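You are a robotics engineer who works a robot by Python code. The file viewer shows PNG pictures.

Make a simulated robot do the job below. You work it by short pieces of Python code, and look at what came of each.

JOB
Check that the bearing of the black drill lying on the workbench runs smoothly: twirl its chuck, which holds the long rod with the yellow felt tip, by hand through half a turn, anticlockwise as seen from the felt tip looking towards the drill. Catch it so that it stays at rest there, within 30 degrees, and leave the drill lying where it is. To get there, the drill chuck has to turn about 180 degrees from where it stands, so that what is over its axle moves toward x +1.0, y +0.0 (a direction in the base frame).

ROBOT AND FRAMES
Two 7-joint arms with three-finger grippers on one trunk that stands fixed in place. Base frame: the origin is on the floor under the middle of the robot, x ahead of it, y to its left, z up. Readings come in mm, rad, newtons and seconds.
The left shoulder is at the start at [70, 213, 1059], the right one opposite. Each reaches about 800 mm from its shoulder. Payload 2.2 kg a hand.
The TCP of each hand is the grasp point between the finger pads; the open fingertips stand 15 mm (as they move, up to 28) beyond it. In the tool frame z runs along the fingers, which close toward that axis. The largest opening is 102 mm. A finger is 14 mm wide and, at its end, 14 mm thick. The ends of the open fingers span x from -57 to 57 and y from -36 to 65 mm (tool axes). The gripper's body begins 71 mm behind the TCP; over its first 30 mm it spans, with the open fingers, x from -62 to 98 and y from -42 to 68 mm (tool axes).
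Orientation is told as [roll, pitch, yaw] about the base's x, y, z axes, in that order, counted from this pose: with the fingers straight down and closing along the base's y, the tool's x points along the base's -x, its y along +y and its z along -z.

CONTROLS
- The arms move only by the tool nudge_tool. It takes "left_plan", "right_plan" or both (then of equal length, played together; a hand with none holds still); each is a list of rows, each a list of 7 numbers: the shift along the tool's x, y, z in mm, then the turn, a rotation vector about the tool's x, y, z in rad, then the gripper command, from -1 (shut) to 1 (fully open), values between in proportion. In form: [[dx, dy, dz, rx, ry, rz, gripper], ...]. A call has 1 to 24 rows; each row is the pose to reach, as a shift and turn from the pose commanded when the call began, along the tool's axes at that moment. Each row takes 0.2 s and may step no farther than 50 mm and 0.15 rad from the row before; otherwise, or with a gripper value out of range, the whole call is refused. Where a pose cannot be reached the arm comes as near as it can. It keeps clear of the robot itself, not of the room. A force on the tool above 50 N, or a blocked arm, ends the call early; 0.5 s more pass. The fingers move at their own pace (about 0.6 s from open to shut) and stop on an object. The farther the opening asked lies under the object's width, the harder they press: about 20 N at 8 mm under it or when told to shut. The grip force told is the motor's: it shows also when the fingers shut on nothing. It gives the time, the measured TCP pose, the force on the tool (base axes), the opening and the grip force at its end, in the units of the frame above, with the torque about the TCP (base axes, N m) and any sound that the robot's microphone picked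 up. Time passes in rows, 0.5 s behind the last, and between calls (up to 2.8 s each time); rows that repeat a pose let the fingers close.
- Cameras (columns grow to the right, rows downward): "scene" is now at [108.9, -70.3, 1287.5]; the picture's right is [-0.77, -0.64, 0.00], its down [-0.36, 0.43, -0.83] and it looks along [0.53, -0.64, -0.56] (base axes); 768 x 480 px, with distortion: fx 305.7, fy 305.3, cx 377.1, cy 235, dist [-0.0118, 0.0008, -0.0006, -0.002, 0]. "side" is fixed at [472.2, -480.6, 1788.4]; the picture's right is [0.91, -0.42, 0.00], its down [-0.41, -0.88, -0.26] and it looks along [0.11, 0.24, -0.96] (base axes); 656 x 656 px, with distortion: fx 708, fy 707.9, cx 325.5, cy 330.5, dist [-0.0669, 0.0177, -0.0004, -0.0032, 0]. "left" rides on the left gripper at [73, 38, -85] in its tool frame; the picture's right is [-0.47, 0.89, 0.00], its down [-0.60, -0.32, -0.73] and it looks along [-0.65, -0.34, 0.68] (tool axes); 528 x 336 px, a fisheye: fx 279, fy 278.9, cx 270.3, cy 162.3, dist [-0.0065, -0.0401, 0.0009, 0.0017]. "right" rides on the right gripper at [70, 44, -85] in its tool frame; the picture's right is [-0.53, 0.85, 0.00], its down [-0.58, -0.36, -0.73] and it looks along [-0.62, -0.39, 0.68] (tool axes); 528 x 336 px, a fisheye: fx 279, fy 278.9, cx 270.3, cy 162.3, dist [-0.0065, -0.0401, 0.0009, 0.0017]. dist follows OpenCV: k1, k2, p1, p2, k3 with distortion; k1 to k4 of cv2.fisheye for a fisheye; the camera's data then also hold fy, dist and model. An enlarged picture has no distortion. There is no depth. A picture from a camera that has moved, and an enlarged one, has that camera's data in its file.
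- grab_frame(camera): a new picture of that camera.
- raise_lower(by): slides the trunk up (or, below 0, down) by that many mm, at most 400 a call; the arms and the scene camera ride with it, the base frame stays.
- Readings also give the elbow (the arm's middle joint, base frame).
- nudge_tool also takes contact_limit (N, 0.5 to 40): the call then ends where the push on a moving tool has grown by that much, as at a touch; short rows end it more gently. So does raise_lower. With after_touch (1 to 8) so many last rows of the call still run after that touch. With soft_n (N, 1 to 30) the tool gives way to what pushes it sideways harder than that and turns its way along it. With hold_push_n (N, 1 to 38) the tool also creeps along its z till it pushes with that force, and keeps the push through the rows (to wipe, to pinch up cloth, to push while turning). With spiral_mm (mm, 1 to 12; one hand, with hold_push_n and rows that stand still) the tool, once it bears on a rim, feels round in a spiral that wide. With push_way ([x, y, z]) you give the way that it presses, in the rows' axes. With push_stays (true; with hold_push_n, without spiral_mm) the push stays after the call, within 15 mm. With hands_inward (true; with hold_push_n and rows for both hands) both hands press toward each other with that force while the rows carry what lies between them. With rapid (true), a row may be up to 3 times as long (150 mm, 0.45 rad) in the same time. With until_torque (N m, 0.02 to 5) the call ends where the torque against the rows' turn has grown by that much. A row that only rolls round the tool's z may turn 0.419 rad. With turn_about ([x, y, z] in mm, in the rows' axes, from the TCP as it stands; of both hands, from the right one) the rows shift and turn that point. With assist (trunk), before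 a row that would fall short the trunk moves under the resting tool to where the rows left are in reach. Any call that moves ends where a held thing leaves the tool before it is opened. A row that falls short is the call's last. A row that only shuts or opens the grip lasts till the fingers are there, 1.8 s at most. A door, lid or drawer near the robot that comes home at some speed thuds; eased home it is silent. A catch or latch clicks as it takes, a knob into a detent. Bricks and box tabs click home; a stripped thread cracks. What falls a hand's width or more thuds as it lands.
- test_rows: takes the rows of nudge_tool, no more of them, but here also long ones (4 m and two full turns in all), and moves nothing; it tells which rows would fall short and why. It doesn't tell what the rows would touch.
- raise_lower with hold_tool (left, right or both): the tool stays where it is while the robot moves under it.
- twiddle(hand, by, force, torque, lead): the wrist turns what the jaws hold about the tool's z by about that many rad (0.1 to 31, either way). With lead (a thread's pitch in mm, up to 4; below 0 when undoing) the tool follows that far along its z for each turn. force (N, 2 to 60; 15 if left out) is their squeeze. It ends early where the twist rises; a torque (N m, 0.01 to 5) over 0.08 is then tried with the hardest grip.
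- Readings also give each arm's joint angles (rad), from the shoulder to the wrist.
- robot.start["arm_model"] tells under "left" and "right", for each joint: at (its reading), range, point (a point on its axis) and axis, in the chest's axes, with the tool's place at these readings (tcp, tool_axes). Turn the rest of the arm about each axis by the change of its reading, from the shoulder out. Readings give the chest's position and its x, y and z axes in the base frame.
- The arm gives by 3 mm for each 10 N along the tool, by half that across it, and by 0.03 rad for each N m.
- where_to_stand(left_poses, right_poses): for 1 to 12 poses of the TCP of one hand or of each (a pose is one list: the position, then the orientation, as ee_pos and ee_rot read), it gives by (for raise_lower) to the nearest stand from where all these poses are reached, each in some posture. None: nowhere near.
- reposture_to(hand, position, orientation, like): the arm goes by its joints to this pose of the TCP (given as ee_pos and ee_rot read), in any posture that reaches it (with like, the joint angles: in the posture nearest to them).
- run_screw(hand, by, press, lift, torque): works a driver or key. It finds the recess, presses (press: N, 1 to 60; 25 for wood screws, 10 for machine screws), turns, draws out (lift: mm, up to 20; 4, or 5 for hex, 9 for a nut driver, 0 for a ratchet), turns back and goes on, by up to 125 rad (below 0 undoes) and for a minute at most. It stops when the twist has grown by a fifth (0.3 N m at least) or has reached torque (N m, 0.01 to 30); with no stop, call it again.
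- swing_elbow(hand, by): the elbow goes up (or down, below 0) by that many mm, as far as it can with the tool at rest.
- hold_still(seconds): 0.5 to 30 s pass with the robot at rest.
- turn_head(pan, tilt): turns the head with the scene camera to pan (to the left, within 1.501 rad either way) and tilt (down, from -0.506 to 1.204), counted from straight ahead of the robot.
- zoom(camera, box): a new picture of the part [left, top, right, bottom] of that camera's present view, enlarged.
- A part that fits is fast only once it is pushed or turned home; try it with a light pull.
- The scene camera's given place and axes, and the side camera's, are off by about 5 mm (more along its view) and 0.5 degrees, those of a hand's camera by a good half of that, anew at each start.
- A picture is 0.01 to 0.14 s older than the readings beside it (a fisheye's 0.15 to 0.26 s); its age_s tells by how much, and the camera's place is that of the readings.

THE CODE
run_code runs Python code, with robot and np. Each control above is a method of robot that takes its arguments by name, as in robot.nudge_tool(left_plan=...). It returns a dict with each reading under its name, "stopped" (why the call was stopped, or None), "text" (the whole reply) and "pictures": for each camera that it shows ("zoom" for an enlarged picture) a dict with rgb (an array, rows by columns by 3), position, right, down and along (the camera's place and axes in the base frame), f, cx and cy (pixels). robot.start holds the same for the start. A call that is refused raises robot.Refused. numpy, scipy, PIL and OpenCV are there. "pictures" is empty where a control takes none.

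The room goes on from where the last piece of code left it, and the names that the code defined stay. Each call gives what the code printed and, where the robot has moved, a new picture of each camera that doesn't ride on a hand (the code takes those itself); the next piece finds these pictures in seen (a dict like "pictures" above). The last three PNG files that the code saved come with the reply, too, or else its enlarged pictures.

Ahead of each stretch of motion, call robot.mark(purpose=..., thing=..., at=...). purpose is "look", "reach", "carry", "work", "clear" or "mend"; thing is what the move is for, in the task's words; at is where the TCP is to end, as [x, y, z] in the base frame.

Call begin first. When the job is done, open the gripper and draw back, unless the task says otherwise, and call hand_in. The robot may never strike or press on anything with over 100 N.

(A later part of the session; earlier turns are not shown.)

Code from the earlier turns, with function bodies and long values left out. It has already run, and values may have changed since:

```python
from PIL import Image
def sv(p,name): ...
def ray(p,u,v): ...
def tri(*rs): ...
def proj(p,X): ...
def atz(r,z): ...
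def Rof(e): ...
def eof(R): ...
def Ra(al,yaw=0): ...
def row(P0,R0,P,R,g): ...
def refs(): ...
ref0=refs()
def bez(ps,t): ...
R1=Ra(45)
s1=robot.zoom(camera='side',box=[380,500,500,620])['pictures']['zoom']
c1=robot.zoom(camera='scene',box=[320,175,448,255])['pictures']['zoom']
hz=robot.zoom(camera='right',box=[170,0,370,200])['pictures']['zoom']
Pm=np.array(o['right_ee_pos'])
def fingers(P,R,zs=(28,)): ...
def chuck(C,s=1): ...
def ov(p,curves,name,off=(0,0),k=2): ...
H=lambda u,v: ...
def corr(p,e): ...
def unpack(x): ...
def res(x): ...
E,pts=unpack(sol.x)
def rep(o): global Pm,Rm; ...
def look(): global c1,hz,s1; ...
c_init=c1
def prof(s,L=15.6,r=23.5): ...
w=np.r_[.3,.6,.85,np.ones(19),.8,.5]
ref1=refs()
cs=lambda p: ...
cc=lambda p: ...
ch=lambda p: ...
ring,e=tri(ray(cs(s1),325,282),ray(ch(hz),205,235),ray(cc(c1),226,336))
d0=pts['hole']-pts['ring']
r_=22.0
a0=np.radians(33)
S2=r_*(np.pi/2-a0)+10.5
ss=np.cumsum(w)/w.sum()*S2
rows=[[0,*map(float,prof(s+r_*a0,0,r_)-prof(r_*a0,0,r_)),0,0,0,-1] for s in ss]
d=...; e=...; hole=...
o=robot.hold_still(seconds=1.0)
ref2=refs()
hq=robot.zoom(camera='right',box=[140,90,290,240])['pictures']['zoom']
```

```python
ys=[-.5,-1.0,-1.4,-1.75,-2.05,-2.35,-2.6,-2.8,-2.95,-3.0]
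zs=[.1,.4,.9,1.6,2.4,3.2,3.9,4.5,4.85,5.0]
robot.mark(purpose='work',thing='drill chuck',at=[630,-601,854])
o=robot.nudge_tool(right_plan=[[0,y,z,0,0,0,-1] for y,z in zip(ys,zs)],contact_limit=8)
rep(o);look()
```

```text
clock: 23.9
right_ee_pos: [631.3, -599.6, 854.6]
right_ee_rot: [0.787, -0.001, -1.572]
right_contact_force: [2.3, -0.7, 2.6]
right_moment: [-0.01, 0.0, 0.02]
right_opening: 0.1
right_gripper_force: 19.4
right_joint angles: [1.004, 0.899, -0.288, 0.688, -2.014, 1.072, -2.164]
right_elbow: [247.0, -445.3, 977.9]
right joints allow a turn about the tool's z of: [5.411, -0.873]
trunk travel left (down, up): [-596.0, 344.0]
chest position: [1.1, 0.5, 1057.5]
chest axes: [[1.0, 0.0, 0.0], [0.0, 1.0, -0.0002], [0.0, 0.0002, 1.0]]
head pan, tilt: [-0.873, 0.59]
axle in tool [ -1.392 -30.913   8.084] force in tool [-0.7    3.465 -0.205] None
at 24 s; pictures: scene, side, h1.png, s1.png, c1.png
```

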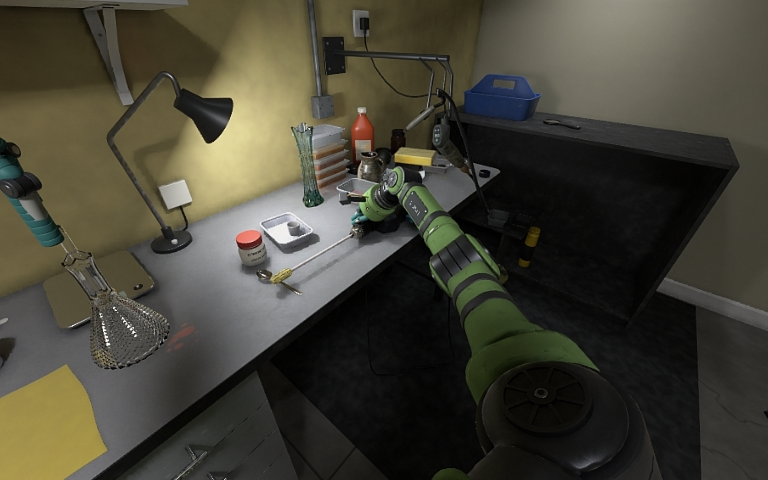

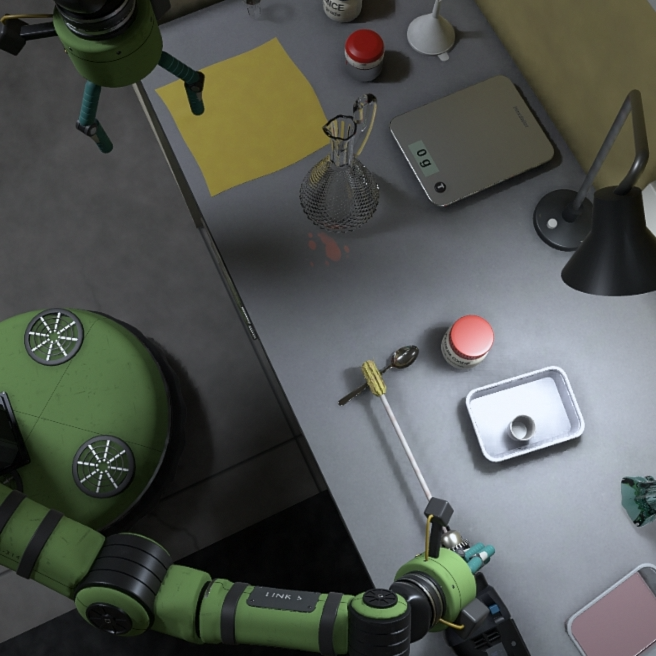

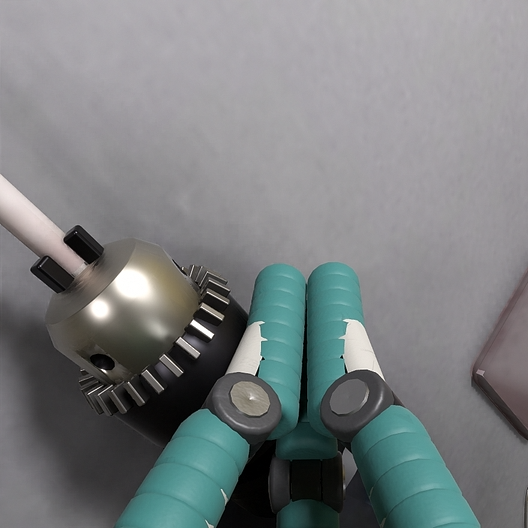

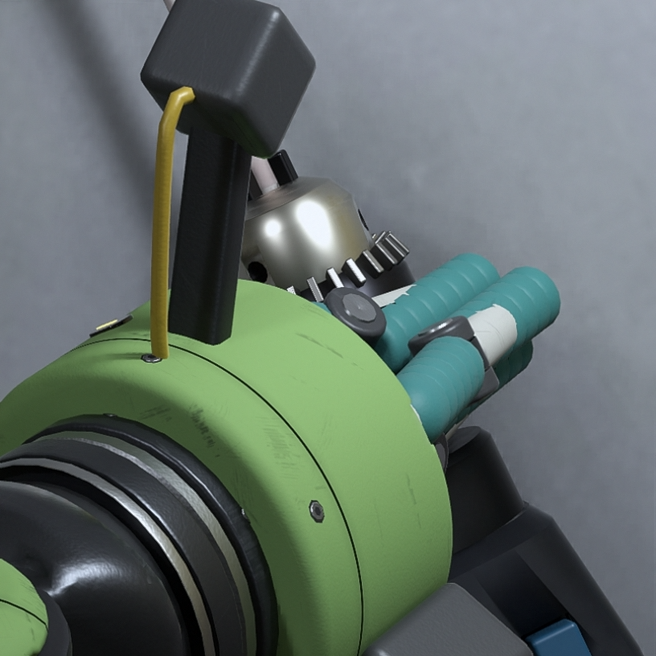

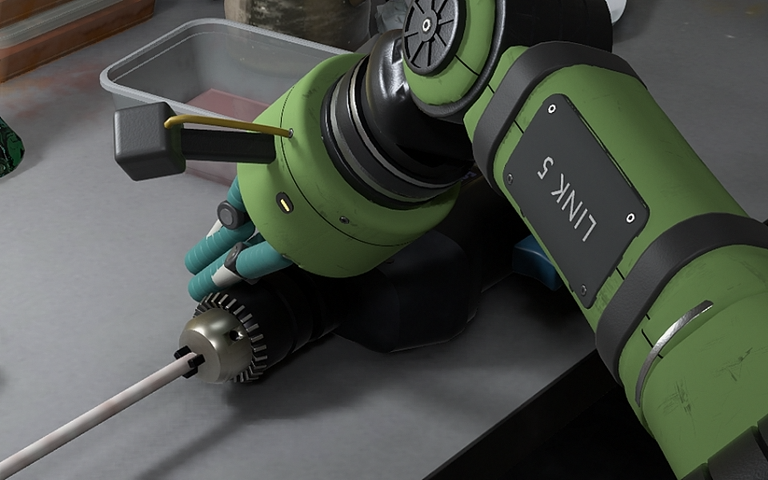

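```python
hole,e=tri(ray(cs(s1),257,271),ray(ch(hz),102,362),ray(cc(c1),235,335))
ring2=ring+np.array([-2,0,0]);d=hole-ring2;ang=np.degrees(np.arctan2(d[0]-.2,d[2]))-(10.2-240);print(hole,e,ang)
assert abs(ang-180)<12
Pc=Pm.copy();Rc=R1
rows=[[0,y,0,0,0,0,-1] for y in (.5,1.2,2.2,4,7.5)]
A=Pc+7.5*Rc[:,1];Pe=np.array([520,-550,1010.])
N=15
for i in range(1,N+1):
    t=i/N; s=0.4*(t-2*t*t+t**3)+3*t*t-2*t**3
    p=bez([A,A+35*Rc[:,1],A+np.array([-20,10,100]),Pe],s)
    rows.append(row(Pc,Rc,p,Rc,float(np.clip(-1+2*(p[2]-930)/70,-1,1))))
robot.mark(purpose='clear',thing='drill chuck',at=[520,-550,1010])
o=robot.nudge_tool(right_plan=rows);rep(o)
ref3=refs()
o=robot.hold_still(seconds=2)
ref4=refs()
Image.fromarray(np.hstack([r_['chuck']['rgb'][100:656,150:600] for r_ in (ref0,ref3,ref4)])).save('g.png')
Image.fromarray(np.hstack([r_['felt']['rgb'][130:450,160:460] for r_ in (ref0,ref1,ref2,ref4)])).resize((1560,416)).save('f.png')
c1=robot.zoom(camera='scene',box=[320,175,448,255])['pictures']['zoom']
Image.fromarray(np.vstack([c_init['rgb'],c1['rgb']])).save('k.png')
```

```text
[ 601.435 -569.325  837.777] [0.4, 0.8, 0.4] 180.5489888023742
clock: 28.6
right_ee_pos: [519.3, -549.7, 1010.4]
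right_ee_rot: [0.785, 0.004, -1.573]
right_contact_force: [0.6, 0.8, 0.2]
right_moment: [0.01, -0.02, -0.04]
right_opening: 99.6
right_gripper_force: 0.0
right_joint angles: [0.588, 1.349, -0.014, 1.511, -1.78, 1.347, -1.623]
right_elbow: [130.8, -508.5, 1019.7]
right joints allow a turn about the tool's z of: [5.061, -1.396]
trunk travel left (down, up): [-596.0, 344.0]
chest position: [1.2, 0.2, 1057.6]
chest axes: [[1.0, 0.0, -0.0001], [0.0, 1.0, 0.0001], [0.0001, -0.0001, 1.0]]
head pan, tilt: [-0.873, 0.59]
axle in tool [-51.822 -61.568 197.454] force in tool [0.802 0.562 0.284] None
at 31 s; pictures: scene, side, g.png, f.png, k.png
```

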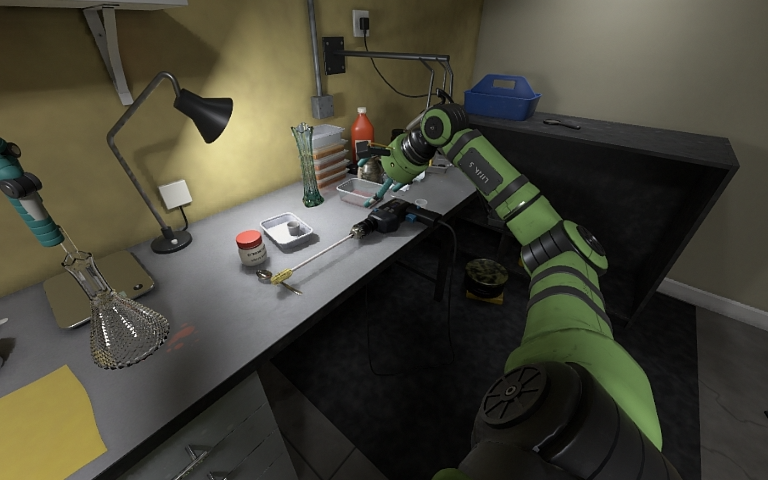

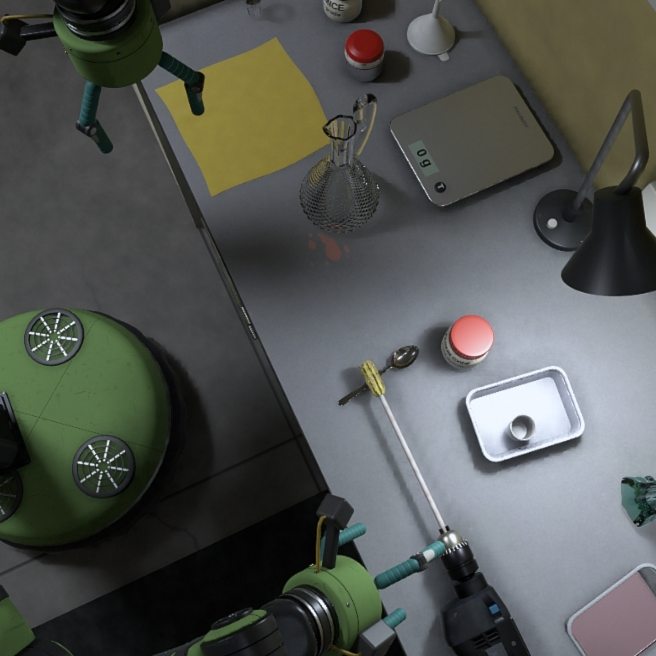

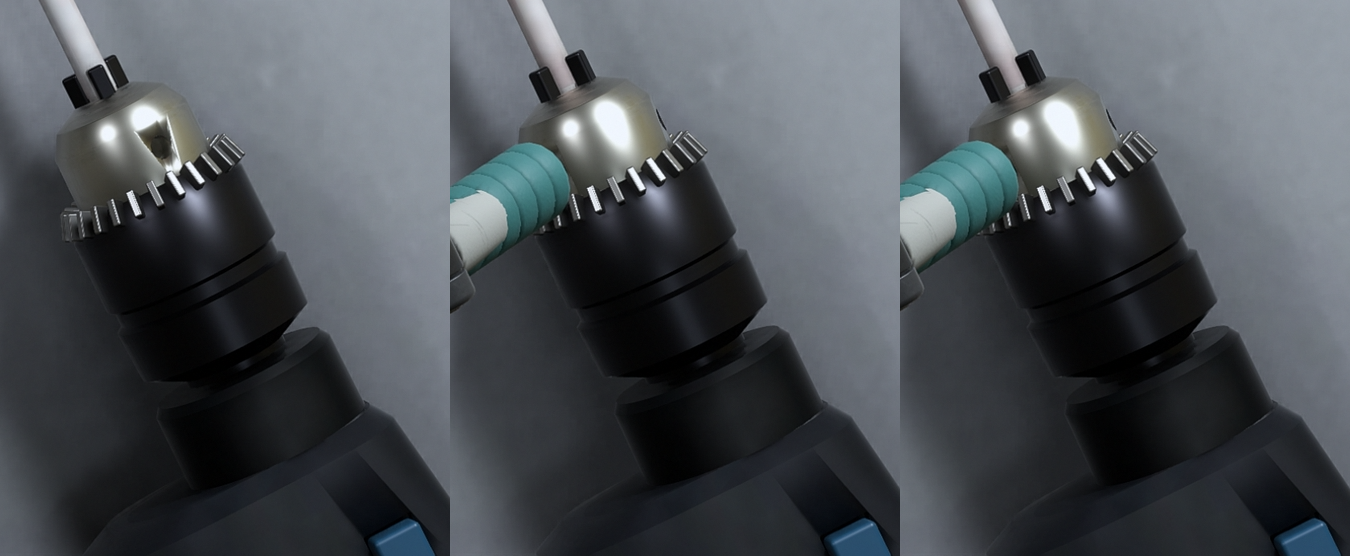

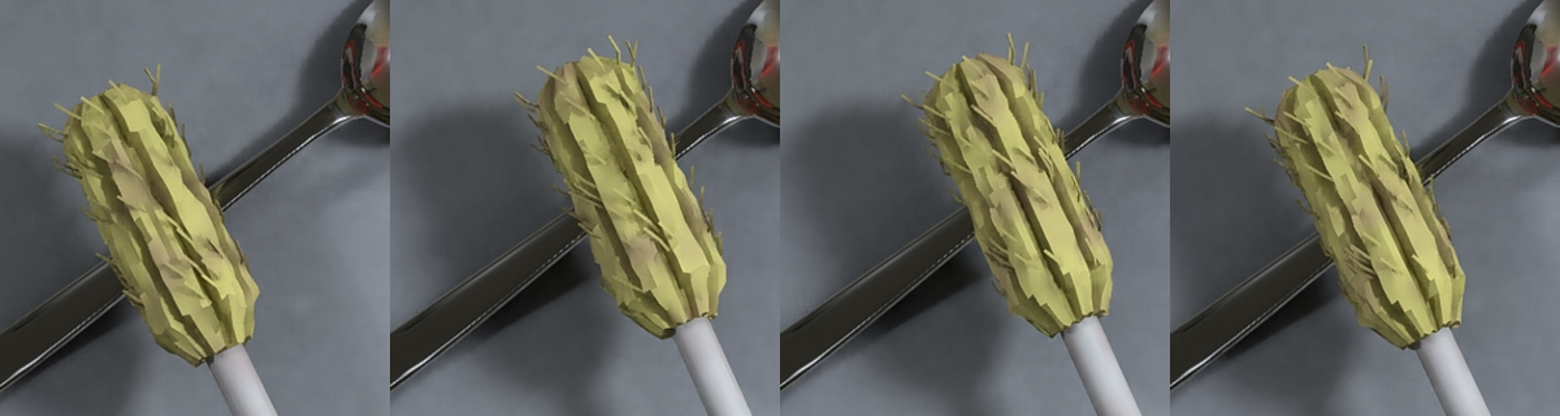

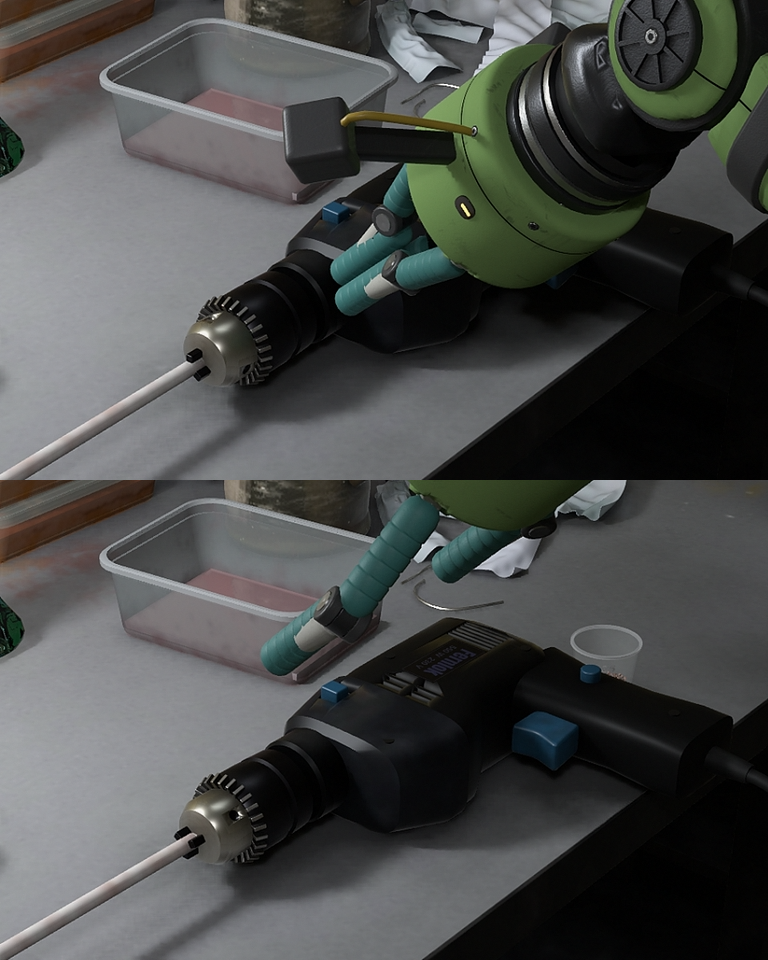

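Request:
hand_in()

```text
Handed in.
```

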